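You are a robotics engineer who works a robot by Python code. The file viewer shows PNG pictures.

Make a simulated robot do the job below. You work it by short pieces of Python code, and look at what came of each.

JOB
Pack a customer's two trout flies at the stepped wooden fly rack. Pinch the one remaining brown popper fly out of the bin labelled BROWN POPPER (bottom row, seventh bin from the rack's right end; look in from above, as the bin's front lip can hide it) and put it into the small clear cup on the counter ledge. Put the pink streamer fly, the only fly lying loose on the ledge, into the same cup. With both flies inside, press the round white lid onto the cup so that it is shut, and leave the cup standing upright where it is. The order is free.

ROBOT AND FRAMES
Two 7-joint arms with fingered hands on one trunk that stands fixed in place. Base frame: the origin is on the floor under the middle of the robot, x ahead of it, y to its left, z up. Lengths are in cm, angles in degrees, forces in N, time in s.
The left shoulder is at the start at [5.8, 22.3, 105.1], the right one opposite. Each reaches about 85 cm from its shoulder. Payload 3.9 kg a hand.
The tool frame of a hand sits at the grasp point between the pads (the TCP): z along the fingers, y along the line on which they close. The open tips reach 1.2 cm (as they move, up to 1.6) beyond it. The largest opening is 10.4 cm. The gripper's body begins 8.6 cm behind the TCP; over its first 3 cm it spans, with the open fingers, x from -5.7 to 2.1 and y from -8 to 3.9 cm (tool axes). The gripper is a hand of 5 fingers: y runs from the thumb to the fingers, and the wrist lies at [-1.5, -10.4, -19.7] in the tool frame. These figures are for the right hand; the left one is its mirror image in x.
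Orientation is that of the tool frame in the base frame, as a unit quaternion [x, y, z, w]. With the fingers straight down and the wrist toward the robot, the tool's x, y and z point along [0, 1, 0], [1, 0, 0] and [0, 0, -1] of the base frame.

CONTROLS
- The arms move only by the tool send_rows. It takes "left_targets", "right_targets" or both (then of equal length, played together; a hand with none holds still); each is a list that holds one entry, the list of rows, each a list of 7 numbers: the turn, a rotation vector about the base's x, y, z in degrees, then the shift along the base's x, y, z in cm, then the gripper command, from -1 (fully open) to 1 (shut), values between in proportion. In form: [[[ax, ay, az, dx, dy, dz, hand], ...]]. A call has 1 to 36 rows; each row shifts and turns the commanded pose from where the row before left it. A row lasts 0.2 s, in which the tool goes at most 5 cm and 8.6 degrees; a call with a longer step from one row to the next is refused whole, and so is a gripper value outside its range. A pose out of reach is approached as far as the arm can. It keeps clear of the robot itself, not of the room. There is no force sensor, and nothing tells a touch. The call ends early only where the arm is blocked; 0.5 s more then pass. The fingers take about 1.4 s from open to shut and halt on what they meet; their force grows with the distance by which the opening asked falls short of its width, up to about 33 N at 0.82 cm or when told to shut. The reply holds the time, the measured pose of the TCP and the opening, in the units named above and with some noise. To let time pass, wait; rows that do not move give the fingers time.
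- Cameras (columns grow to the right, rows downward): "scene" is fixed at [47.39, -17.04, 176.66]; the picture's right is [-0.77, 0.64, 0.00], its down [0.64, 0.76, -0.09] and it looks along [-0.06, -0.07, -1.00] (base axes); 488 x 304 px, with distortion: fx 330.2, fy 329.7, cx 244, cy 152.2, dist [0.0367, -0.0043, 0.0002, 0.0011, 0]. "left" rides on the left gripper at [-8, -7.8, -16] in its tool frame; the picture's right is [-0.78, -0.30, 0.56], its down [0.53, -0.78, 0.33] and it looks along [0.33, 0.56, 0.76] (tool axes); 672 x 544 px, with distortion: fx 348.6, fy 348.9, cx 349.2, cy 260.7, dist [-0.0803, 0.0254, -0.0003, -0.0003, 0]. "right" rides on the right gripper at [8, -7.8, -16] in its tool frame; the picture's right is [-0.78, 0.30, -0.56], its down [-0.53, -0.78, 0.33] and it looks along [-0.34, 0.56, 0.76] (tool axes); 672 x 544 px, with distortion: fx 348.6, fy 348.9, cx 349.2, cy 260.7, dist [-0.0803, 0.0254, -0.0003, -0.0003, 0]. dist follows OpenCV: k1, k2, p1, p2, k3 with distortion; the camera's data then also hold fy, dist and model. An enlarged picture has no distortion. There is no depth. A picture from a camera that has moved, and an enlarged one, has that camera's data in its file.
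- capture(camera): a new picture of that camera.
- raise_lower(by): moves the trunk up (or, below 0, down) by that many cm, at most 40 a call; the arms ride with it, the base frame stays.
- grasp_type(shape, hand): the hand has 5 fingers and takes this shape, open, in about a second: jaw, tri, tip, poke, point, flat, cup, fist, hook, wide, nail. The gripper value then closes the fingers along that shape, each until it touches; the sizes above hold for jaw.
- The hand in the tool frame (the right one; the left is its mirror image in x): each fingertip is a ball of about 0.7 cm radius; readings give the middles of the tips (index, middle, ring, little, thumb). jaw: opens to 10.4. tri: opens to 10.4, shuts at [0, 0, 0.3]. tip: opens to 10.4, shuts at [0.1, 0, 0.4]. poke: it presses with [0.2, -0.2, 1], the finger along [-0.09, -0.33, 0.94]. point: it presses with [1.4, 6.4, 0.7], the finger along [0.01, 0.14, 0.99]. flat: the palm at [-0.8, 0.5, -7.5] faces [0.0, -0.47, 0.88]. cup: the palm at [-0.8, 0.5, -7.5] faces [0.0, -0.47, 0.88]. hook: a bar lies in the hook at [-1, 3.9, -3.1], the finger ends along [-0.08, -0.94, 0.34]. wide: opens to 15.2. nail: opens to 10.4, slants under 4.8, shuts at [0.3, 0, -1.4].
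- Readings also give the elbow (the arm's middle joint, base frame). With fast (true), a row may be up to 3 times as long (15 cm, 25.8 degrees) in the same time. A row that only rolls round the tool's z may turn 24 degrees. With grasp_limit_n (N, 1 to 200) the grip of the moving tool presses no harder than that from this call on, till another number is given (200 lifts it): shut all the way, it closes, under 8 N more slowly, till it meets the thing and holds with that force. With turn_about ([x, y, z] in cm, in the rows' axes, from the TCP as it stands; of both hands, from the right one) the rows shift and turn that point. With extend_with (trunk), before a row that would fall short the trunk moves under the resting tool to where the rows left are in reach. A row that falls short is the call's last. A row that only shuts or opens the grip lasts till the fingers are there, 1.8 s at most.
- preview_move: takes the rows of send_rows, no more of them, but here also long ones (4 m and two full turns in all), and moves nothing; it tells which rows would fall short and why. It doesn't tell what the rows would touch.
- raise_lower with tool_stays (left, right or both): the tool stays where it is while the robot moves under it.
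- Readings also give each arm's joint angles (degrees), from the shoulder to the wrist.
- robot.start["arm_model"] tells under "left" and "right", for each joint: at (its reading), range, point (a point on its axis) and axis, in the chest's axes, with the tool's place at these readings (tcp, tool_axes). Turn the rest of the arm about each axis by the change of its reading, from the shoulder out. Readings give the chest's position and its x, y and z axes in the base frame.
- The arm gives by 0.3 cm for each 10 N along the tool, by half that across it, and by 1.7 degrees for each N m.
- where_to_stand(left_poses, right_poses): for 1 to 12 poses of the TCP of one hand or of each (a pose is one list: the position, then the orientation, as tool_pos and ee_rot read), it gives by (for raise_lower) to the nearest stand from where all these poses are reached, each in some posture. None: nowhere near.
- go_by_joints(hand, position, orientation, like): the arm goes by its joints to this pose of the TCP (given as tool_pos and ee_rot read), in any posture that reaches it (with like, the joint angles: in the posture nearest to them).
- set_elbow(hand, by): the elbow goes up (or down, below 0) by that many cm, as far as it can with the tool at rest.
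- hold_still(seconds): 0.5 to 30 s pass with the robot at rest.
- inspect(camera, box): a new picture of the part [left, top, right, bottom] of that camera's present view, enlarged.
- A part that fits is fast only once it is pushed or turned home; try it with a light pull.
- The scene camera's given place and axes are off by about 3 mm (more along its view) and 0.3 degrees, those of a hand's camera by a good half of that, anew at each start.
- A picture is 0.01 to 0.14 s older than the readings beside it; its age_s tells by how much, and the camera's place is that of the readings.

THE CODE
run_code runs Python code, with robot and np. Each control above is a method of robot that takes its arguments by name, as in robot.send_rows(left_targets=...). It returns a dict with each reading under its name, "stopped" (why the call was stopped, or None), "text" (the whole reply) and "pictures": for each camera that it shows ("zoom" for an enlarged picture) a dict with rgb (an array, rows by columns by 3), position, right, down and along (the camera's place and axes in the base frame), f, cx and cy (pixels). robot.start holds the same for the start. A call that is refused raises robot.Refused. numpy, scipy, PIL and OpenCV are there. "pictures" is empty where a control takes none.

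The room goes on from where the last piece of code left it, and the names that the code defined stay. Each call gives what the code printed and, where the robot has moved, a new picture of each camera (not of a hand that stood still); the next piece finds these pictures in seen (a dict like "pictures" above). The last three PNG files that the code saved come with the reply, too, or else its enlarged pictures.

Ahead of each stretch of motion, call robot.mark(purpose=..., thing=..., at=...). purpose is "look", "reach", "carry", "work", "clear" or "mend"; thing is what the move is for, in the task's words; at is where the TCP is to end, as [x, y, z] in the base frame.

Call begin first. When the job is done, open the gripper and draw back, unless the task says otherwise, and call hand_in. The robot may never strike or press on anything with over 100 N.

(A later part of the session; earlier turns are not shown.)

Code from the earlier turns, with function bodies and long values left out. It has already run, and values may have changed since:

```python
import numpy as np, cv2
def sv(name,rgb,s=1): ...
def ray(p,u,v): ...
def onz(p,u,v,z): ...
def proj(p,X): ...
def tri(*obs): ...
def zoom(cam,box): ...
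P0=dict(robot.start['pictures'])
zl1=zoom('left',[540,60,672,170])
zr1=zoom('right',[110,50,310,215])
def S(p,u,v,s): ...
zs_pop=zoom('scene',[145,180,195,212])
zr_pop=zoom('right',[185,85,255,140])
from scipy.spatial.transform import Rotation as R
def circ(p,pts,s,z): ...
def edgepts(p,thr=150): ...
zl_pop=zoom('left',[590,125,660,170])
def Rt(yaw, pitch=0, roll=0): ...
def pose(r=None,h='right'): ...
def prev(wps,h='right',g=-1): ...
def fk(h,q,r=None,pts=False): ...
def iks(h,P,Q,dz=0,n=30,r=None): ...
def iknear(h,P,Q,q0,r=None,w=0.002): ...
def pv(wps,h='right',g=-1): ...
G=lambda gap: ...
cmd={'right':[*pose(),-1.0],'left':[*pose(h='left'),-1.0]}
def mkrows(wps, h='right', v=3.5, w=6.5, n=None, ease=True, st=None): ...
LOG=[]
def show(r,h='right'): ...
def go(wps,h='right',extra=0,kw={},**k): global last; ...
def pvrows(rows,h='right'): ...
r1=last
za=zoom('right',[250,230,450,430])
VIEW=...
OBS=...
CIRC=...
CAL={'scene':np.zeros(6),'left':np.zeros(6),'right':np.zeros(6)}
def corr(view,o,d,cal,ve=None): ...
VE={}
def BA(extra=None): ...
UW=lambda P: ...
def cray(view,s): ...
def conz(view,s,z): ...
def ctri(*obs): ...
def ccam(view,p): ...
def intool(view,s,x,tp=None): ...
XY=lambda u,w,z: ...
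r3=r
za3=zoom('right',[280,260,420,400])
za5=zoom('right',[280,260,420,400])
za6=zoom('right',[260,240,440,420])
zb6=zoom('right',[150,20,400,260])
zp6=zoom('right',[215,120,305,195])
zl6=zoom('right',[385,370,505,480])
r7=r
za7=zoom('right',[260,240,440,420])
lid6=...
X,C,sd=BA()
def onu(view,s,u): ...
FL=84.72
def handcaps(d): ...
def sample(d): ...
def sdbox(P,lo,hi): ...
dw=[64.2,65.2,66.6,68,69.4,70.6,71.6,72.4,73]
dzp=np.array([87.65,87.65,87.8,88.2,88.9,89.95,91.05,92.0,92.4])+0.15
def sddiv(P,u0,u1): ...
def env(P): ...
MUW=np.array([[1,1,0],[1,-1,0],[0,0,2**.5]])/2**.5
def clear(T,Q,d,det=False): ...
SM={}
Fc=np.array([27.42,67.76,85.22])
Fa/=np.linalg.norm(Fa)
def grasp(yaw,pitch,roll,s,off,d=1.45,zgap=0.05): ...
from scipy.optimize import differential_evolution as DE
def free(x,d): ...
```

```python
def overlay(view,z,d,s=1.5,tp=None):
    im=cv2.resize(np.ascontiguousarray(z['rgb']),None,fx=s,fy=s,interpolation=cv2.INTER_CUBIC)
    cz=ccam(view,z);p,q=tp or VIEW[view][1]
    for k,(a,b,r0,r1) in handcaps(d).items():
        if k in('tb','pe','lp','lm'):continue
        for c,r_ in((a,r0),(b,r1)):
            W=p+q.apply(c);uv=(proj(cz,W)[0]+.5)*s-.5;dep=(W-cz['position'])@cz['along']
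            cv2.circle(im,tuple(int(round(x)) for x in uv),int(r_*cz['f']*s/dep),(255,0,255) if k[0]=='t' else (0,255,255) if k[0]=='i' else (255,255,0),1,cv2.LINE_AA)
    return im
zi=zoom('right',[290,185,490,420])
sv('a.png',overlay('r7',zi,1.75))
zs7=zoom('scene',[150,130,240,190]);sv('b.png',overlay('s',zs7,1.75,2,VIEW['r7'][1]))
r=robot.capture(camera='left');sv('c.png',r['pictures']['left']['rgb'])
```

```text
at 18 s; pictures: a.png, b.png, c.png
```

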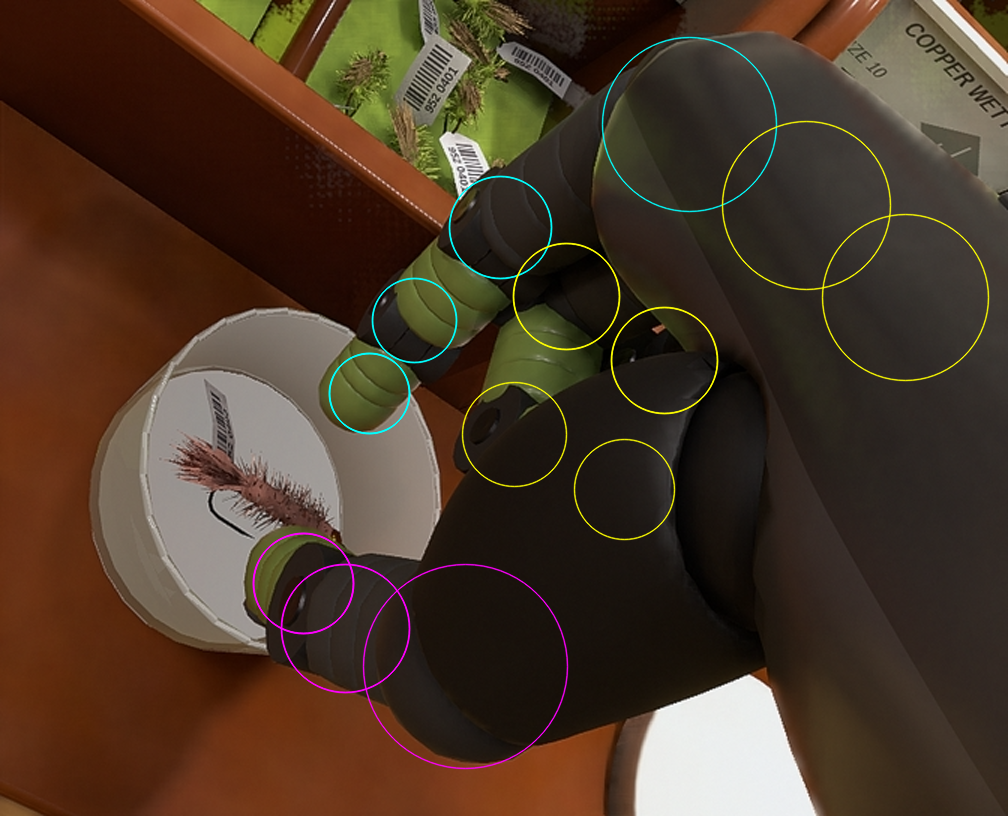

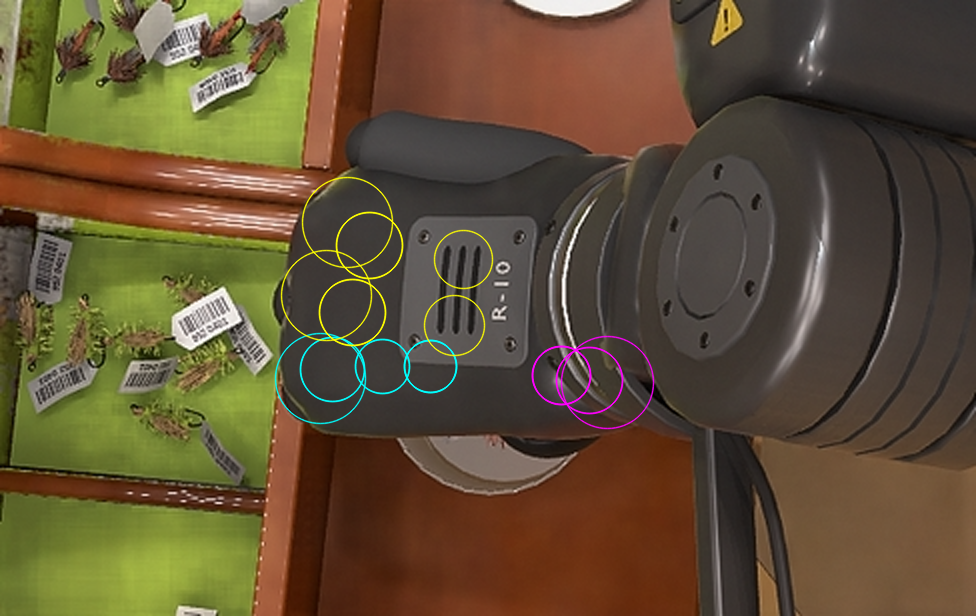

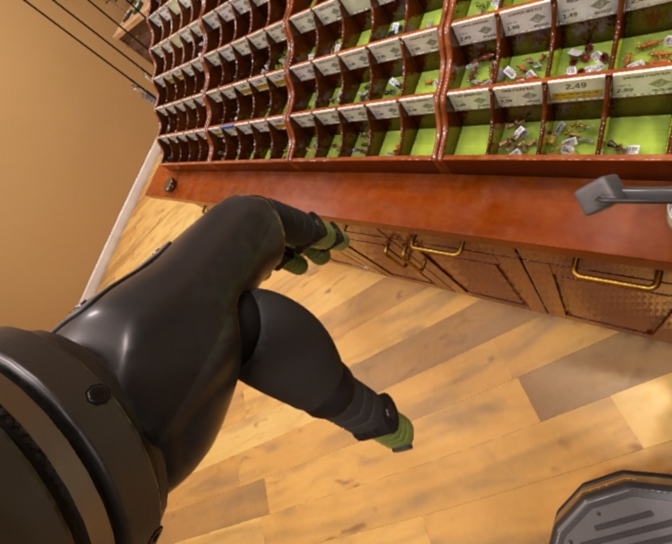

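```python
TIPOBS=[('r1',S(za,482,478,1.5),r1['right_fingertips'][4]),('r1',S(za,558,227,1.5),r1['right_fingertips'][0]),
        ('r7',S(zi,362,390,1.5),r7['right_fingertips'][0]),('r7',S(zi,295,577,1.5),r7['right_fingertips'][4]),('r3',S(za3,498,228,1.5),r3['right_fingertips'][0])]
TR=[(v,ray(*s),VIEW[v][1][0]+VIEW[v][1][1].apply(t)) for v,s,t in TIPOBS]
def tipres(cal,ve,X,C):
    out=[]
    for v,(o,d),W in TR:
        o,d=corr(v,o,d,cal);e=W-o;out.append((e-d*(e@d))/0.08)
    return np.concatenate(out)
Xo=X
X,C,sd=BA(tipres);print(C,tipres(CAL,VE,X,C)*0.08)
for k in ['peye1','peye2','pneck','binBL','brTL','bead','tagB']: print(k,UW(X[k]),UW(X[k]-Xo[k]))
```

```text
cost 33.40919072164104 379 {'scene': array([ 0.45, -0.06, -0.07, -0.14,  0.04,  0.28]), 'left': array([-0.02, -0.16, -0.16,  0.06, -0.01, -0.04]), 'right': array([-0.04, -0.12,  0.04,  0.15,  0.08, -0.13])}
{'rim': array([ 55.3 , -29.07,  86.11,   2.87]), 'lid': array([ 45.3 , -38.38,  84.07,   3.17])} [ 0.04  0.   -0.    0.05  0.02 -0.01 -0.   -0.    0.   -0.07 -0.    0.01
 -0.13 -0.05  0.03]
peye1 [28.03 68.47 85.6 ] [-0.09 -0.02  0.07]
peye2 [28.36 67.94 85.19] [-0.09 -0.02  0.07]
pneck [27.48 67.79 85.44] [-0.09 -0.02  0.07]
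binBL [28.86 72.7  84.78] [-0.08 -0.03  0.07]
brTL [28.76 72.68 92.9 ] [-0.08 -0.02  0.06]
bead [29.98 59.23 83.85] [-0.09 -0.02  0.07]
tagB [32.8  60.92 83.29] [-0.09 -0.03  0.07]
at 18 s; pictures: none, as the robot has not moved
```

```python
SH=MUW.T@np.array([-0.09,-0.02,0.07])  # add to plan made in old frame
d=1.4
for s in (0.1,0.3,0.5):
    o=DE(lambda x:-clear(*grasp(x[0],x[1],x[2],s,x[3],d,0.12),d),[(-90,-45),(-5,14),(-20,25),(-.1,.2)],seed=0,maxiter=40,popsize=10,tol=1e-3)
    print(s,o.x,round(-o.fun,2),clear(*grasp(*o.x[:3],s,o.x[3],d,0.12),d,True))
def flyclear(T,Q,d):
    out=[]
    for t,r_ in (([0,-d-.08,.28],.78),([0,d-.08,.3],.7)):
        W=MUW@(T+Q.apply(t));s=np.clip((W-Fc)@Fa,-1,0.9);out.append(np.linalg.norm(W-Fc-s*Fa)-r_-.47)
    return np.array(out)
Tg,Qg=grasp(-62,4,9,0.3,0.15,d,0.12);print(UW(Tg),clear(Tg,Qg,d,True),flyclear(Tg,Qg,d))
from scipy.optimize import minimize
x=np.zeros(2)
for h in (0,0.4,0.8,1.2,1.6,2,2.5,3,4,5):
    f=lambda x:-min(clear(Tg+XY(x[0],x[1],h),Qg,d),flyclear(Tg+XY(x[0],x[1],h),Qg,d).min())+0.03*np.linalg.norm(x)
    x=minimize(f,x+.01,method='Nelder-Mead',options=dict(initial_simplex=[x,x+[.2,0],x+[0,.2]])).x
    print(h,x,clear(Tg+XY(x[0],x[1],h),Qg,d,True),flyclear(Tg+XY(x[0],x[1],h),Qg,d))
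```

```text
0.1 [-65.16   4.33   5.8    0.2 ] -0.15 {'lip': (-0.15, 'td'), 'L': (-0.14, 'td'), 'R': (-0.15, 'rp'), 'back': (0.21, 'ip'), 'label': (-0.15, 'ip')}
0.3 [-62.52   3.49   8.28   0.2 ] -0.13 {'lip': (-0.13, 'tp'), 'L': (-0.13, 'td'), 'R': (-0.13, 'rp'), 'back': (0.22, 'ip'), 'label': (-0.13, 'ip')}
0.5 [-60.36   3.39  10.85   0.12] -0.14 {'lip': (-0.14, 'tp'), 'L': (-0.14, 'td'), 'R': (-0.13, 'rp'), 'back': (0.21, 'im'), 'label': (-0.14, 'ip')}
[27.53 68.17 85.93] {'lip': (-0.15, 'td'), 'L': (-0.1, 'td'), 'R': (-0.18, 'rp'), 'back': (0.22, 'ip'), 'label': (-0.13, 'ip')} [0.01 0.32]
0 [0.04 0.01] {'lip': (-0.14, 'td'), 'L': (-0.14, 'td'), 'R': (-0.14, 'rp'), 'back': (0.21, 'ip'), 'label': (-0.14, 'ip')} [0.03 0.31]
0.4 [-0.   -0.06] {'lip': (-0.07, 'td'), 'L': (-0.06, 'td'), 'R': (-0.05, 'rp'), 'back': (0.28, 'ip'), 'label': (-0.07, 'ip')} [0.25 0.43]
0.8 [-0.05 -0.15] {'lip': (0.03, 'td'), 'L': (0.03, 'td'), 'R': (0.03, 'rm'), 'back': (0.38, 'ip'), 'label': (0.03, 'ip')} [0.54 0.63]
1.2 [-0.09 -0.27] {'lip': (0.11, 'td'), 'L': (0.11, 'td'), 'R': (0.11, 'rm'), 'back': (0.51, 'ip'), 'label': (0.16, 'ip')} [0.88 0.86]
1.6 [-0.17 -0.34] {'lip': (0.24, 'td'), 'L': (0.24, 'td'), 'R': (0.27, 'rm'), 'back': (0.59, 'ip'), 'label': (0.24, 'ip')} [1.2  1.17]
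2 [-0.23 -0.44] {'lip': (0.33, 'td'), 'L': (0.33, 'td'), 'R': (0.54, 'rm'), 'back': (0.68, 'ip'), 'label': (0.33, 'ip')} [1.55 1.49]
2.5 [-0.28 -0.56] {'lip': (0.46, 'tt'), 'L': (0.46, 'tt'), 'R': (1.0, 'rm'), 'back': (0.81, 'ip'), 'label': (0.46, 'ip')} [2.  1.9]
3 [-0.2  -0.71] {'lip': (0.62, 'tt'), 'L': (0.62, 'tt'), 'R': (1.59, 'rm'), 'back': (0.97, 'ip'), 'label': (0.62, 'ip')} [2.53 2.31]
4 [-0.   -1.33] {'lip': (1.26, 'tt'), 'L': (1.31, 'it'), 'R': (2.68, 'mm'), 'back': (1.61, 'im'), 'label': (1.26, 'im')} [3.68 3.15]
5 [ 0.   -3.25] {'lip': (2.3, 'it'), 'L': (2.39, 'tt'), 'R': (4.63, 'id'), 'back': (3.61, 'im'), 'label': (3.26, 'im')} [5.41 4.15]
at 18 s; pictures: none, as the robot has not moved
```

```python
Tg=Tg+SH
E=lambda h,du,dw: Tg+XY(du,dw,h)
c0=cmd['right'][0]
wp=[(c0+[0.2,0,2.6],Rt(-45),None),(XY(23,63.5,91.6),Rt(-54,2,4),G(1.5)),(E(4.6,-0.4,-0.9),Qg,G(1.4)),(E(2.6,-0.28,-0.56),Qg,G(1.4))]
rows,end=mkrows(wp,v=2.2,w=5)
p=c0.copy();q=cmd['right'][1]
for rw in rows:
    p=p+rw[3:6];q=R.from_rotvec(np.radians(rw[:3]))*q;print(UW(p),round(clear(p-SH,q,1.6),2))
t=pvrows(rows+[[0,0,0,0.6,-0.2,-2.7,G(1.4)]]);print(t)
if t.startswith('every'):
    robot.mark(purpose='reach',thing='brown popper fly',at=list(map(float,wp[-1][0])))
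    r=go(wp,v=2.2,w=5)
    r8=r;VIEW['r8']=('right',pose(r8))
    za8=zoom('right',[260,200,460,420]);sv('a.png',za8['rgb'],1.5)
    zs8=zoom('scene',[135,165,215,225]);sv('b.png',zs8['rgb'],2)
```

```text
[18.19 59.71 87.68] 1.22
[18.29 59.82 89.2 ] 2.01
[19.01 60.37 90.28] 2.43
[20.66 61.61 91.12] 2.46
[22.48 63.06 91.57] 2.65
[24.07 64.47 91.54] 2.77
[25.8  66.08 91.24] 2.09
[26.96 67.17 90.71] 0.9
[27.18 67.49 89.56] 0.5
[27.16 67.59 88.6 ] 0.34
every row is in reach
t 20.0 stopped None pos [ 66.93 -28.57  88.77] err [-0.07  0.02  0.17] [-0.28  0.37 -0.16] gap 1.64
 tips [[0.03, 1.4, 0.43], [-0.94, -0.37, -4.65], [-2.56, -0.67, -5.4], [-3.66, -0.76, -6.1], [0.04, -1.51, 0.35]] q [92.0, 33.7, -69.0, 74.1, 44.3, -100.3, 95.6] elbow [33.95, -38.92, 101.79] chest [2.19, -0.1, 105.59]
at 20 s; pictures: scene, right, a.png, b.png
```

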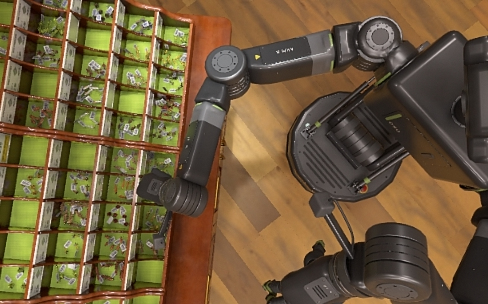

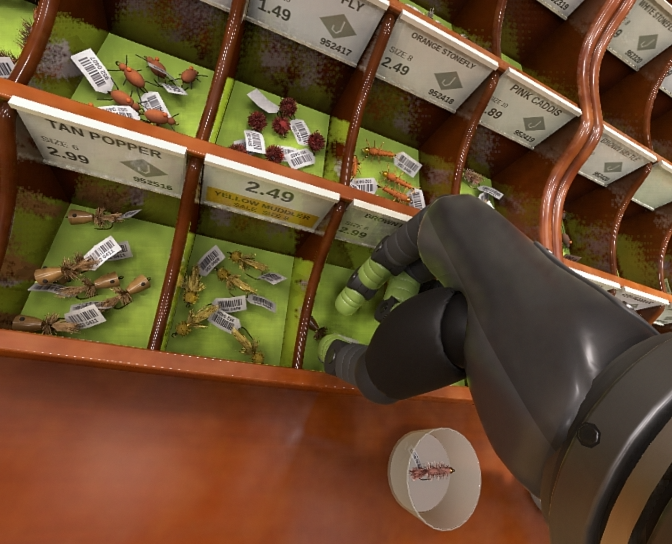

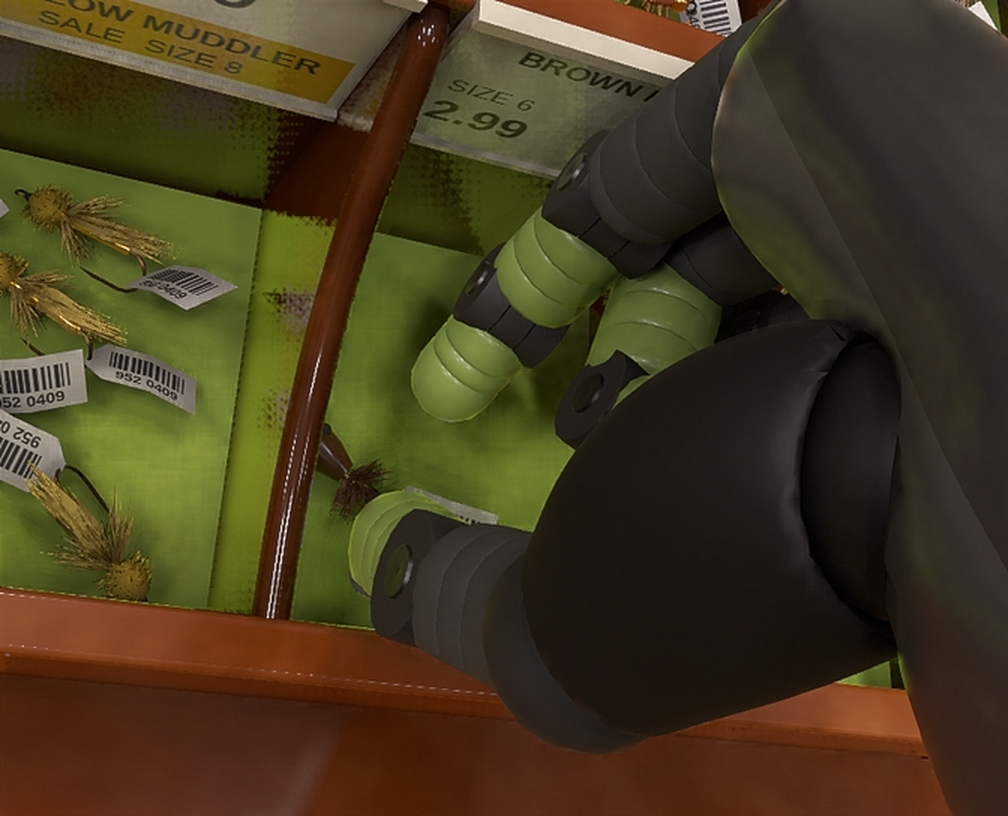

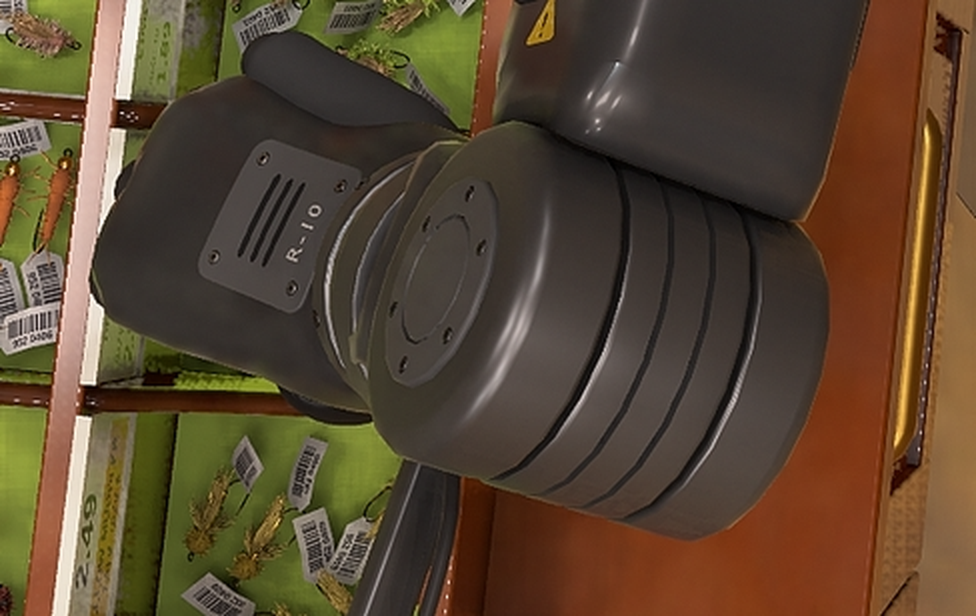

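```python
zp8=zoom('right',[295,295,365,355]);zc8=zoom('right',[375,420,495,535])
im=cv2.resize(np.ascontiguousarray(zp8['rgb']),None,fx=1.5,fy=1.5);cz=ccam('r8',zp8)
for W in [X['pneck'],X['peye1'],X['ptagA'],XY(27.34,67.61,85.38)+SH]:
    uv=(proj(cz,W)[0]+.5)*1.5-.5;cv2.circle(im,tuple(int(x) for x in uv),5,(255,0,255),1);print(uv)
print(cz['f']*1.5)
sv('a.png',im);sv('b.png',zc8['rgb'],1.5)
```

```text
[336.22 448.82]
[251.26 280.  ]
[887.86 600.29]
[379.57 498.82]
4693.35
at 20 s; pictures: a.png, b.png
```

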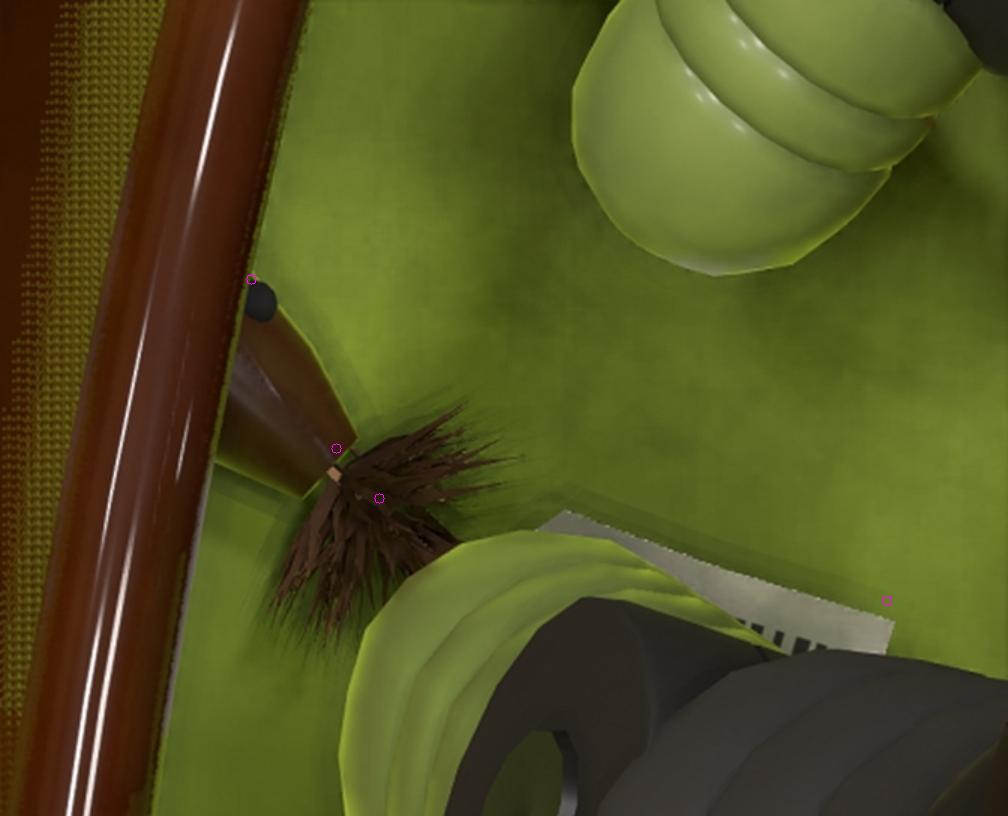

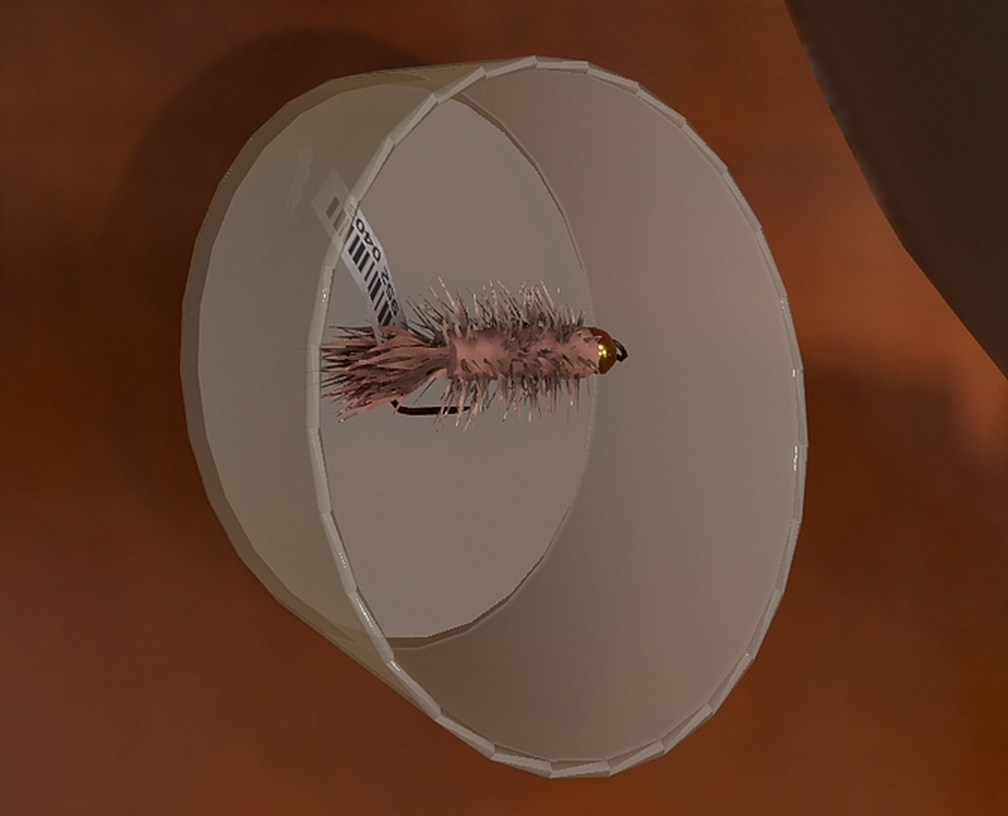

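```python
ERR=np.array([-0.07,0.04,0.16])
Tg=Tg+XY(0,-0.05,0)
wp=[(E(1.6,-0.17,-0.34)-ERR,Qg,None),(E(0.9,-0.06,-0.17)-ERR,Qg,None),(E(0.5,0,-0.07)-ERR,Qg,None)]
robot.mark(purpose='reach',thing='brown popper fly',at=list(map(float,Tg)))
r=go(wp,v=0.6)
r9=r;VIEW['r9']=('right',pose(r9));print(UW(pose()[0]-Tg))
za9=zoom('right',[260,200,460,420]);sv('a.png',za9['rgb'],1.5)
zp9=zoom('right',[290,280,390,380]);sv('b.png',zp9['rgb'],1.5)
```

```text
t 21.7 stopped None pos [ 67.42 -28.6   86.5 ] err [-0.16  0.14  0.16] [-0.01  0.21 -0.16] gap 1.57
 tips [[0.03, 1.4, 0.43], [-0.94, -0.37, -4.65], [-2.56, -0.67, -5.4], [-3.66, -0.76, -6.1], [0.04, -1.51, 0.35]] q [90.0, 33.1, -69.2, 72.2, 43.0, -97.5, 95.7] elbow [33.99, -38.57, 100.99] chest [2.18, -0.06, 105.59]
[ 0.01 -0.21  0.5 ]
at 22 s; pictures: scene, right, a.png, b.png
```

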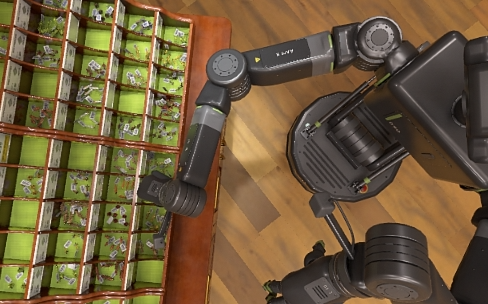

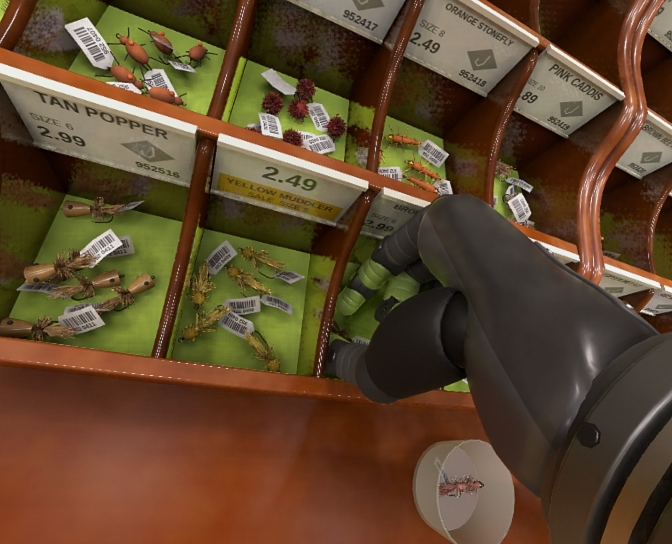

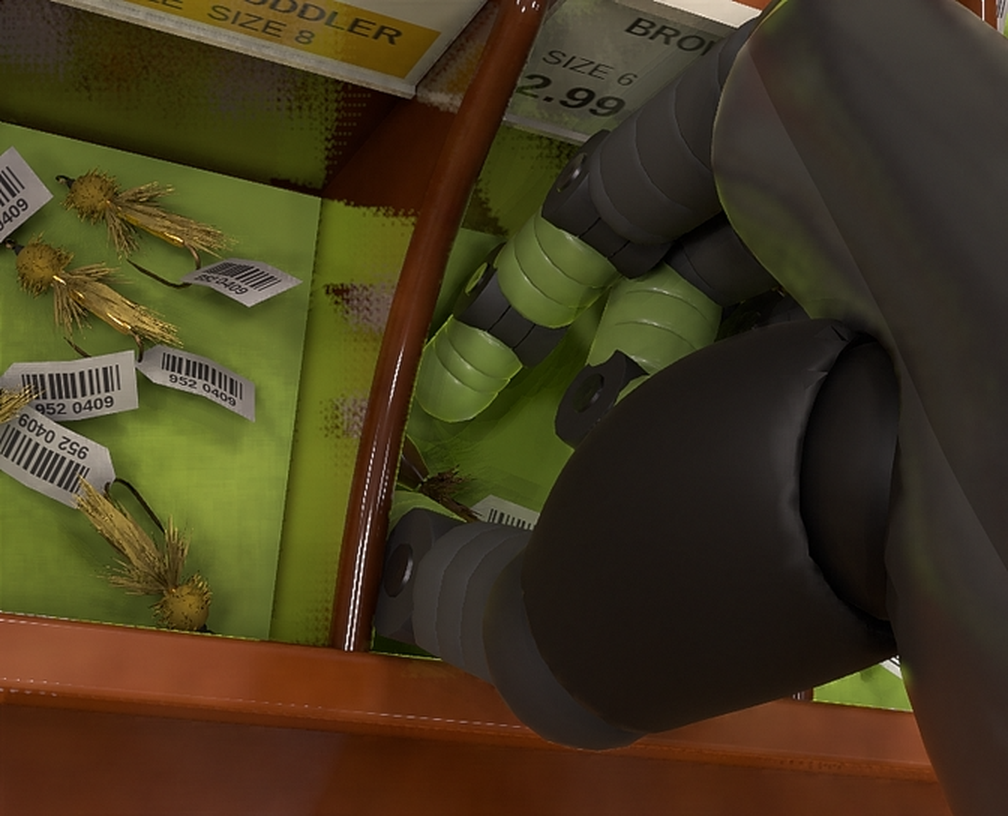

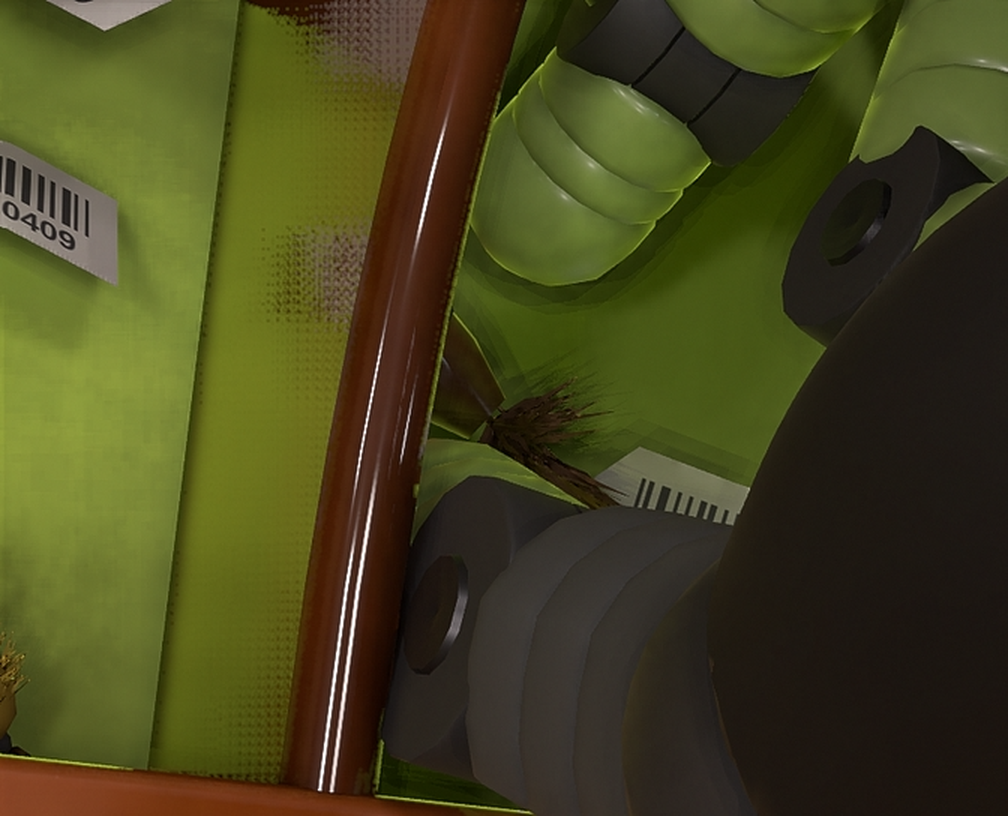

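```python
r=go([(E(0.0,0.0,-0.02)-ERR,Qg,None)],n=3)
r10=r;VIEW['r10']=('right',pose(r10));print(UW(pose()[0]-Tg))
zp10=zoom('right',[290,280,390,380]);sv('b.png',zp10['rgb'],1.5)
p,q=pose()
for i in (0,4): print(UW(p+q.apply(r['right_fingertips'][i])))
```

```text
t 22.9 stopped None pos [ 67.61 -28.59  86.27] err [-0.01  0.19  0.43] [-0.3   0.36  0.06] gap 1.64
 tips [[0.03, 1.4, 0.43], [-0.94, -0.37, -4.65], [-2.56, -0.67, -5.4], [-3.66, -0.84, -6.17], [-0.03, -1.27, 0.23]] q [89.7, 33.0, -69.3, 72.2, 42.8, -97.3, 95.6] elbow [33.97, -38.53, 100.94] chest [2.2, 0.02, 105.75]
[ 0.15 -0.08  0.27]
[27.28 69.36 85.75]
[27.97 66.8  86.13]
at 23 s; pictures: scene, right, b.png
```

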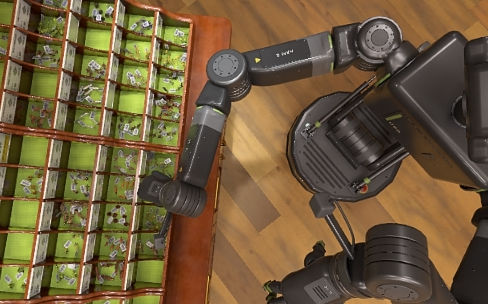

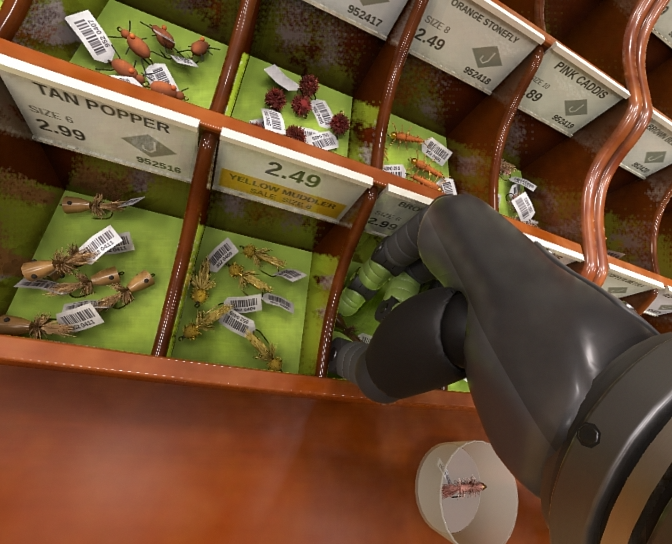

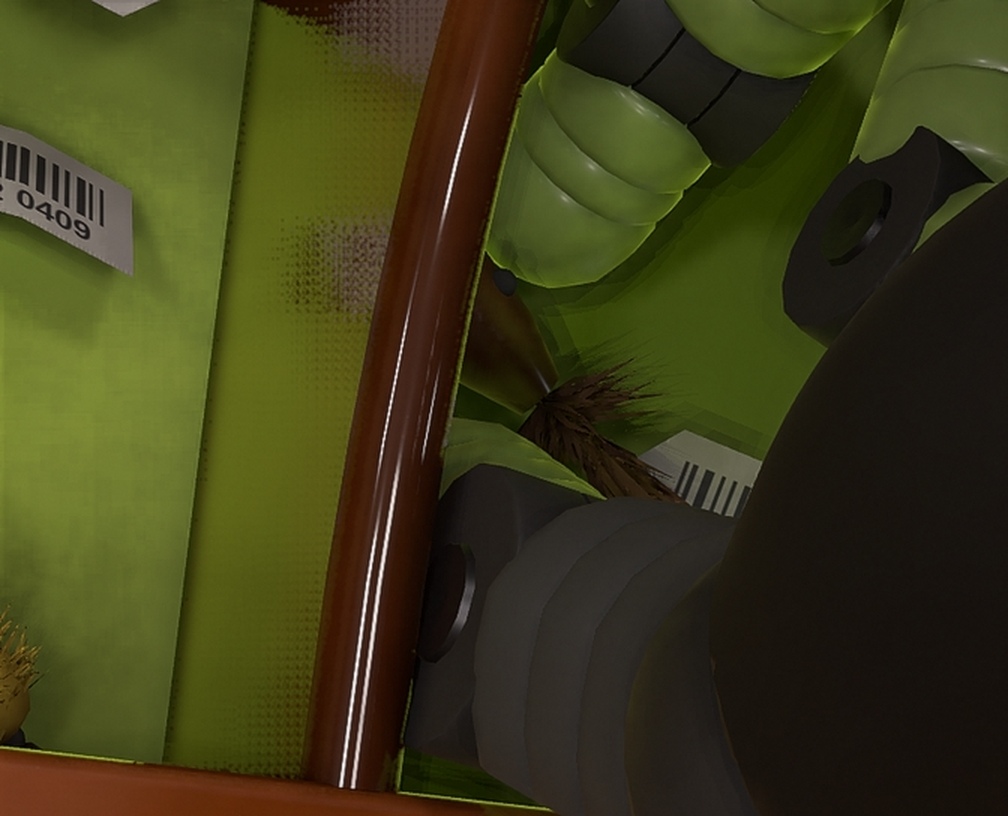

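```python
r=robot.send_rows(right_targets=[[[0,0,0,0,0,0,1.0]]],grasp_limit_n=5);last=r;cmd['right'][2]=1.0;show(r)
r11=r;VIEW['r11']=('right',pose(r11));print(UW(pose()[0]-Tg))
zp11=zoom('right',[290,280,390,380]);sv('b.png',zp11['rgb'],1.5)
p,q=pose()
for i in (0,4): print(UW(p+q.apply(r['right_fingertips'][i])))
```

```text
t 23.8 stopped None pos [ 67.56 -28.7   86.2 ] err [-0.06  0.08  0.36] [ 0.13  0.12 -0.16] gap 1.38
 tips [[0.22, 0.86, 0.22], [-0.79, -0.37, -5.57], [-2.54, -0.63, -6.24], [-3.69, -0.69, -6.93], [0.18, -0.9, 0.19]] q [89.4, 33.3, -69.2, 72.6, 42.9, -97.1, 96.0] elbow [34.16, -38.59, 100.73] chest [2.21, -0.14, 105.54]
[ 0.04 -0.04  0.2 ]
[27.47 68.95 85.95]
[27.94 67.26 86.11]
at 24 s; pictures: scene, b.png
```

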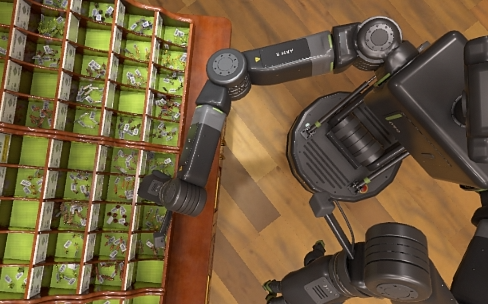

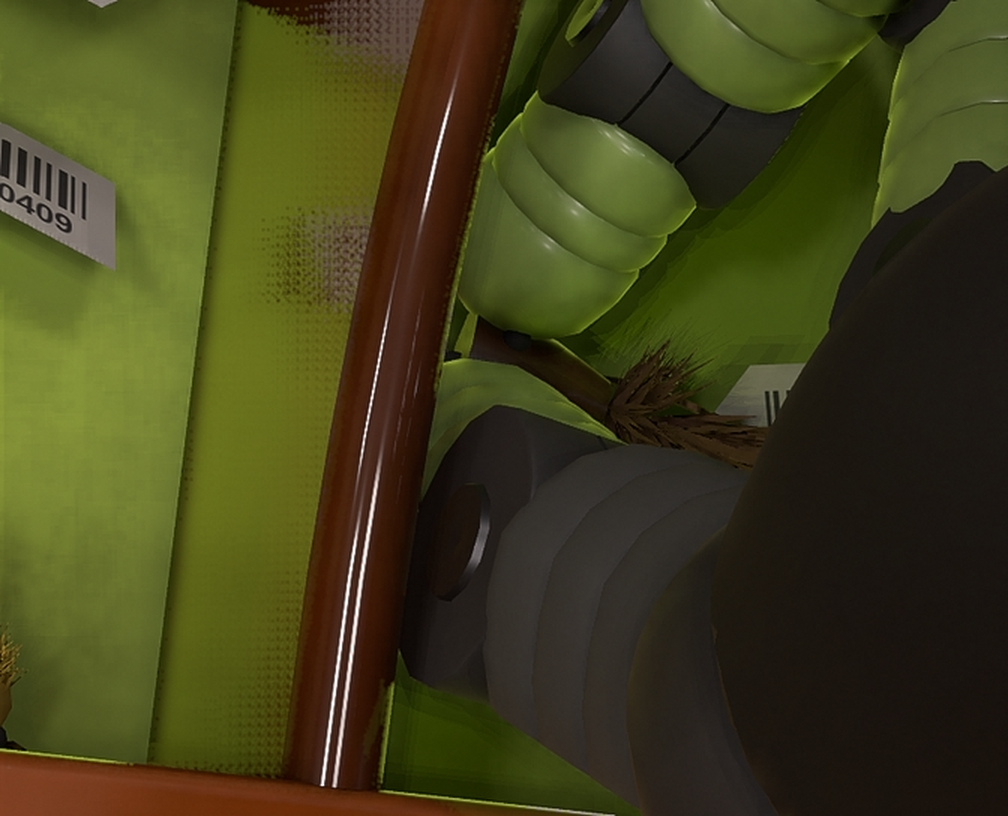

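```python
col=UW(conz('r11',S(zp11,628,410,1.5),85.44));eye=UW(conz('r11',S(zp11,517,341,1.5),85.6));tl=UW(conz('r11',S(zp11,765,450,1.5),85.6));hf=UW(conz('r11',S(zp11,468,355,1.5),85.3))
print(col,eye,tl,hf)
print('r10 collar',UW(conz('r10',S(zp10,562,415,1.5),85.44)),'r9',UW(conz('r9',S(zp9,512,432,1.5),85.44)),'orig',np.array([27.34,67.61,85.38])+MUW@SH)
for v,dd in (('r9',1.45),('r10',1.45),('r10',1.2),('r11',0.88)):
    p,q=VIEW[v][1];print(v,dd,clear(p-SH,q,dd,True))
P,Rr,N=sample(1.45);p,q=VIEW['r10'][1];W=(p-SH+q.apply(P))@MUW.T;ev=env(W)
for k in ('rm','rp','lm','lp','pe','mm'): print(k,(ev['R']-Rr)[N==k].min().round(2))
zq=zoom('right',[340,180,560,400]);sv('a.png',zq['rgb'],1.5)
```

```text
[26.35 67.91 85.44] [27.3  68.23 85.6 ] [25.33 67.75 85.6 ] [27.54 68.15 85.3 ]
r10 collar [27.   67.98 85.44] r9 [27.25 67.7  85.44] orig [27.25 67.59 85.45]
r9 1.45 {'lip': (-0.23, 'td'), 'L': (-0.07, 'td'), 'R': (0.01, 'rp'), 'back': (0.47, 'ip'), 'label': (0.12, 'ip')}
r10 1.45 {'lip': (-0.23, 'td'), 'L': (-0.24, 'td'), 'R': (0.11, 'rp'), 'back': (0.34, 'ip'), 'label': (-0.01, 'ip')}
r10 1.2 {'lip': (-0.07, 'td'), 'L': (-0.18, 'td'), 'R': (0.11, 'rp'), 'back': (0.35, 'ip'), 'label': (0.0, 'ip')}
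r11 0.88 {'lip': (0.17, 'td'), 'L': (0.0, 'td'), 'R': (-0.08, 'rp'), 'back': (0.32, 'ip'), 'label': (-0.03, 'ip')}
rm 0.24
rp 0.11
lm 0.53
lp 0.53
pe 3.41
mm 1.83
at 24 s; pictures: a.png
```

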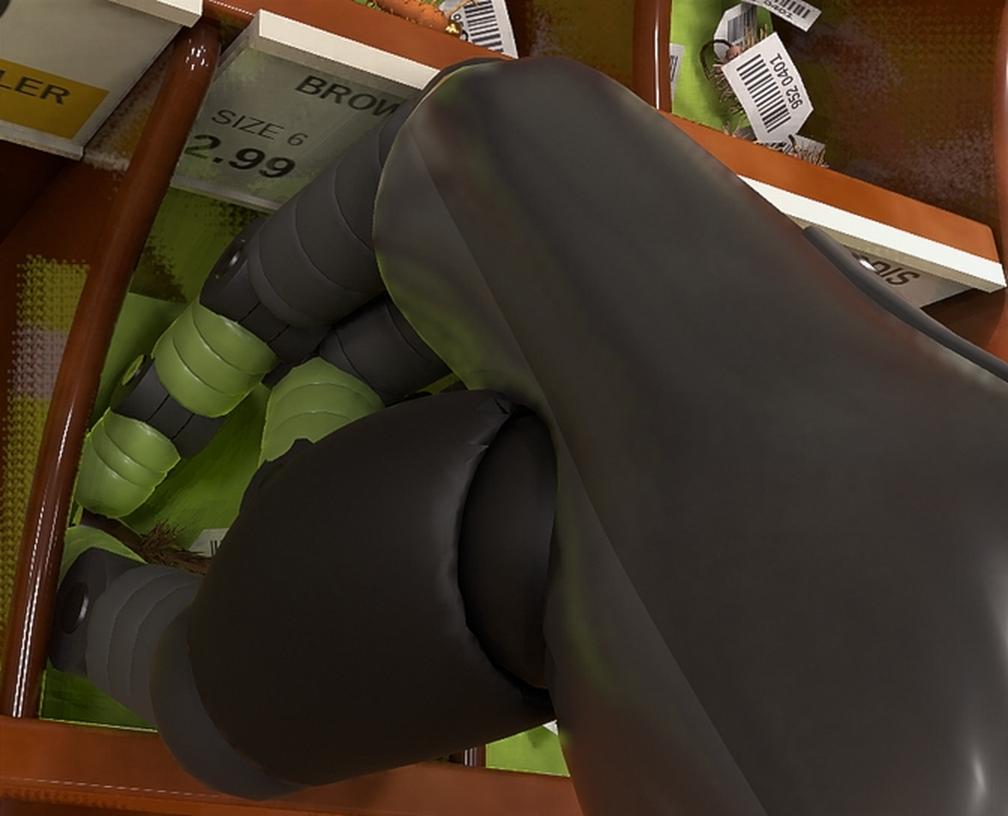

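```python
Fc=np.array([26.4,67.97,85.29])-MUW@SH;Fa=np.array([1,0.19,-.1]);Fa/=np.linalg.norm(Fa)
d=1.38
for yaw in (-58,-62,-66,-70,-74):
  for s in (0.15,0.4):
    o=DE(lambda x:-clear(*grasp(yaw,x[0],x[1],s,x[2],d,0.03),d)+0.01*abs(x[0]),[(-5,8),(-20,25),(-.1,.2)],seed=0,maxiter=40,popsize=10,tol=1e-3)
    T_,Q_=grasp(yaw,*o.x[:2],s,o.x[2],d,0.03)
    print(yaw,s,o.x,UW(T_+SH),clear(T_,Q_,d,True),flyclear(T_,Q_,d))
```

```text
-58 0.15 [ 0.01 -3.74  0.2 ] [26.5  68.28 85.88] {'lip': (-0.22, 'tp'), 'L': (0.47, 'tp'), 'R': (0.06, 'rp'), 'back': (0.13, 'ip'), 'label': (-0.22, 'ip')} [-0.03  0.44]
-58 0.4 [ 0.  -0.5  0.2] [26.73 68.32 85.88] {'lip': (-0.21, 'tp'), 'L': (0.39, 'tp'), 'R': (0.05, 'rp'), 'back': (0.14, 'im'), 'label': (-0.21, 'ip')} [-0.02  0.44]
-62 0.15 [-0.13 -2.4   0.2 ] [26.48 68.27 85.88] {'lip': (-0.18, 'tp'), 'L': (0.37, 'tp'), 'R': (-0.18, 'rm'), 'back': (0.17, 'ip'), 'label': (-0.18, 'ip')} [-0.03  0.43]
-62 0.4 [-0.   0.2  0.2] [26.71 68.31 85.88] {'lip': (-0.16, 'tp'), 'L': (0.26, 'tp'), 'R': (-0.14, 'rp'), 'back': (0.19, 'im'), 'label': (-0.16, 'ip')} [-0.02  0.43]
-66 0.15 [-1.36 -4.57  0.2 ] [26.47 68.26 85.91] {'lip': (-0.13, 'tp'), 'L': (0.09, 'tp'), 'R': (-0.13, 'rm'), 'back': (0.22, 'ip'), 'label': (-0.13, 'ip')} [-0.04  0.42]
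-66 0.4 [-0.88 -1.71  0.2 ] [26.7 68.3 85.9] {'lip': (-0.1, 'tp'), 'L': (0.01, 'tp'), 'R': (-0.1, 'rm'), 'back': (0.25, 'ip'), 'label': (-0.1, 'ip')} [-0.03  0.42]
-70 0.15 [-2.39 -4.73  0.2 ] [26.46 68.25 85.94] {'lip': (-0.09, 'tp'), 'L': (-0.09, 'tp'), 'R': (-0.09, 'rm'), 'back': (0.33, 'ip'), 'label': (-0.02, 'ip')} [-0.05  0.41]
-70 0.4 [-0.94 -1.01  0.07] [26.73 68.18 85.9 ] {'lip': (-0.15, 'tp'), 'L': (-0.15, 'tp'), 'R': (-0.15, 'rm'), 'back': (0.43, 'ip'), 'label': (0.08, 'ip')} [0.07 0.28]
-74 0.15 [-3.39 -1.04  0.2 ] [26.42 68.23 85.97] {'lip': (-0.11, 'tp'), 'L': (-0.11, 'tp'), 'R': (-0.11, 'rm'), 'back': (0.6, 'im'), 'label': (0.25, 'im')} [-0.07  0.39]
-74 0.4 [-4.02  3.21  0.2 ] [26.65 68.26 85.98] {'lip': (-0.18, 'tp'), 'L': (-0.18, 'tp'), 'R': (-0.18, 'rm'), 'back': (0.71, 'im'), 'label': (0.36, 'im')} [-0.07  0.4 ]
at 24 s; pictures: none, as the robot has not moved
```

```python
Qg=Rt(-63,0,-1);Tg=XY(26.62,68.2,85.88)
print(clear(Tg-SH,Qg,1.38,True),flyclear(Tg-SH,Qg,1.38))
c0=cmd['right'][0].copy();q0_=cmd['right'][1]
robot.mark(purpose='mend',thing='brown popper fly',at=list(map(float,Tg)))
rowsA=[[0,0,0,0,0,0.15,G(1.6)],[0,0,0,0,0,0.35,G(1.6)]]
st=[c0+[0,0,.5],q0_,G(1.6)]
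rowsB,end=mkrows([(Tg+XY(0,-0.05,0.6)-ERR,Qg,G(1.6))],st=st,n=5)
p=st[0]+ERR;q=q0_
for rw in rowsB:
    p=p+rw[3:6];q=R.from_rotvec(np.radians(rw[:3]))*q;print(UW(p),clear(p-SH,q,1.38,True))
print(pvrows(rowsA+rowsB))
r=robot.send_rows(right_targets=[rowsA+rowsB]);last=r;cmd['right']=end;show(r)
r12=r;VIEW['r12']=('right',pose(r12));print(UW(pose()[0]-Tg))
zp12=zoom('right',[290,280,390,380]);sv('b.png',zp12['rgb'],1.5)
```

```text
{'lip': (-0.24, 'tp'), 'L': (0.26, 'tp'), 'R': (-0.16, 'rm'), 'back': (0.27, 'ip'), 'label': (-0.08, 'ip')} [0.06 0.33]
[27.35 68.09 86.5 ] {'lip': (-0.02, 'td'), 'L': (0.01, 'td'), 'R': (-0.04, 'rp'), 'back': (0.3, 'ip'), 'label': (-0.05, 'ip')}
[27.15 68.11 86.49] {'lip': (-0.03, 'td'), 'L': (0.12, 'td'), 'R': (-0.03, 'rm'), 'back': (0.31, 'ip'), 'label': (-0.04, 'ip')}
[26.91 68.13 86.49] {'lip': (-0.05, 'td'), 'L': (0.25, 'td'), 'R': (-0.07, 'rm'), 'back': (0.32, 'ip'), 'label': (-0.03, 'ip')}
[26.72 68.14 86.48] {'lip': (-0.07, 'td'), 'L': (0.34, 'td'), 'R': (-0.07, 'rm'), 'back': (0.32, 'ip'), 'label': (-0.03, 'ip')}
[26.62 68.15 86.48] {'lip': (-0.07, 'td'), 'L': (0.39, 'td'), 'R': (-0.06, 'rm'), 'back': (0.33, 'ip'), 'label': (-0.02, 'ip')}
every row is in reach
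t 25.7 stopped None pos [ 66.94 -29.19  86.64] err [-0.14  0.22  0.32] [-0.2   0.36 -0.18] gap 1.65
 tips [[0.03, 1.38, 0.38], [-0.83, -0.53, -4.89], [-2.54, -0.77, -5.51], [-3.58, -0.82, -6.26], [0.08, -1.4, 0.31]] q [93.1, 27.9, -74.6, 64.7, 41.9, -102.9, 90.6] elbow [35.51, -35.88, 102.39] chest [2.25, -0.08, 105.78]
[ 0.07 -0.23  0.76]
at 26 s; pictures: scene, right, b.png
```

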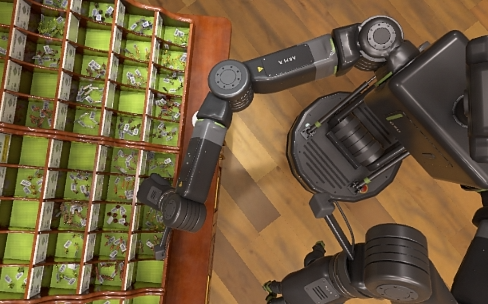

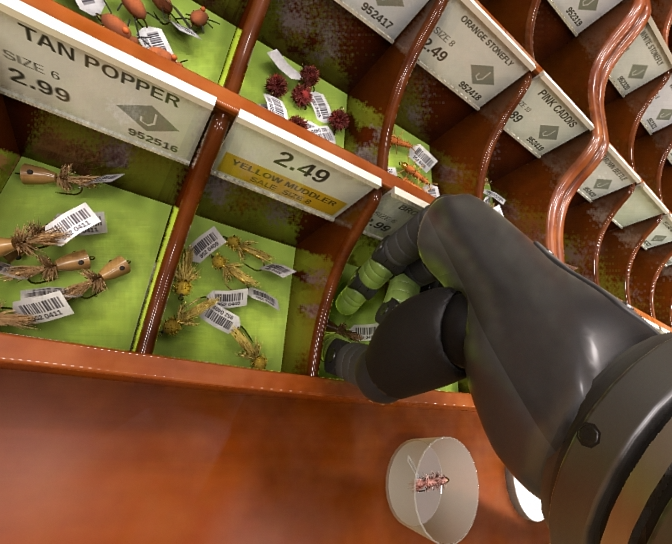

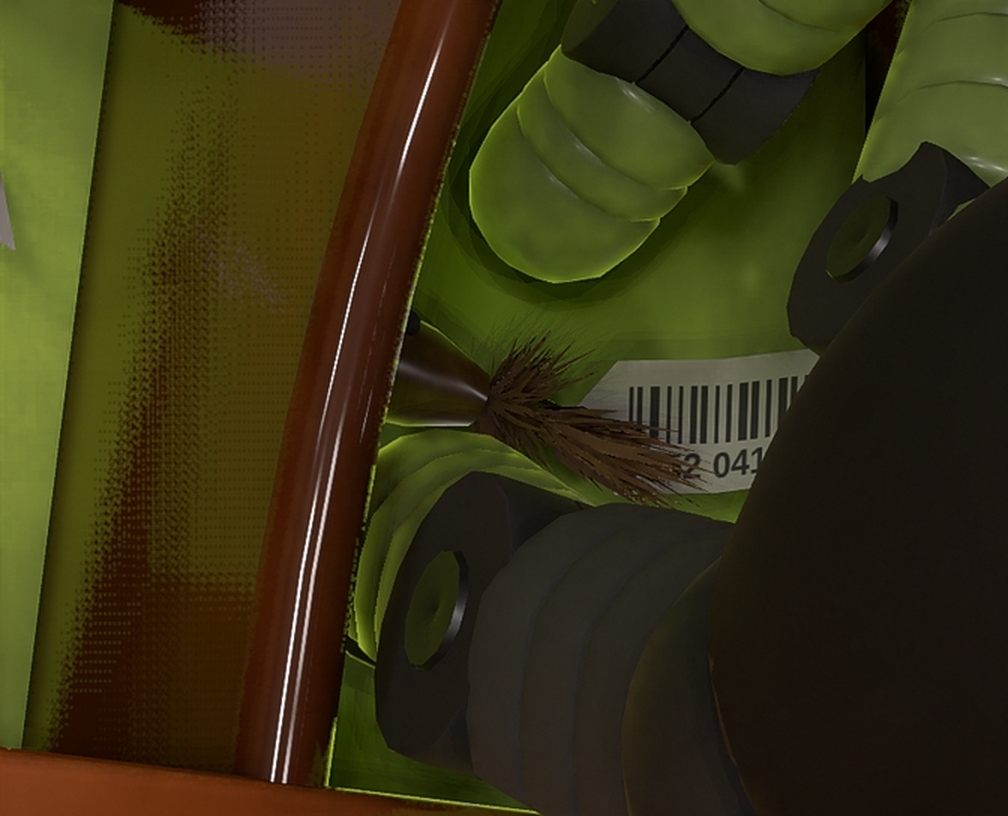

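```python
print('collar',UW(conz('r12',S(zp12,522,408,1.5),85.44)),'neck',UW(conz('r12',S(zp12,488,402,1.5),85.44)),'eye',UW(conz('r12',S(zp12,410,322,1.5),85.6)),'tail',UW(conz('r12',S(zp12,690,478,1.5),85.6)))
p,q=pose();print(UW(p),clear(p-SH,q,1.39,True))
for i in (0,4): print(UW(p+q.apply(r12['right_fingertips'][i])))
for rr in LOG: print(rr['time_s'],rr['chest position'],np.array(rr['chest axes'])[0])
zq=zoom('right',[340,170,480,330]);sv('a.png',zq['rgb'],1.5)
zs=zoom('scene',[135,165,195,215]);sv('b.png',overlay('s',zs,1.39,2,VIEW['r12'][1]))
```

```text
collar [26.12 67.93 85.44] neck [26.42 67.92 85.44] eye [27.21 68.32 85.6 ] tail [24.71 67.63 85.6 ]
[26.69 67.97 86.64] {'lip': (-0.15, 'td'), 'L': (0.35, 'td'), 'R': (0.15, 'rm'), 'back': (0.49, 'ip'), 'label': (0.14, 'ip')}
[26.28 69.29 86.26]
[27.2  66.67 86.33]
5.2 [2.1, -0.14, 105.66] [ 0.99  0.   -0.17]
8.0 [2.1, -0.14, 105.66] [ 0.99  0.   -0.17]
9.5 [2.05, -0.14, 105.67] [ 0.99  0.   -0.17]
15.0 [2.11, -0.07, 105.74] [ 0.99  0.   -0.17]
15.9 [2.12, -0.07, 105.75] [ 0.99  0.   -0.17]
20.0 [2.19, -0.1, 105.59] [ 0.99  0.   -0.17]
21.7 [2.18, -0.06, 105.59] [ 0.99  0.   -0.17]
22.9 [2.2, 0.02, 105.75] [ 0.99  0.   -0.17]
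at 26 s; pictures: a.png, b.png
```

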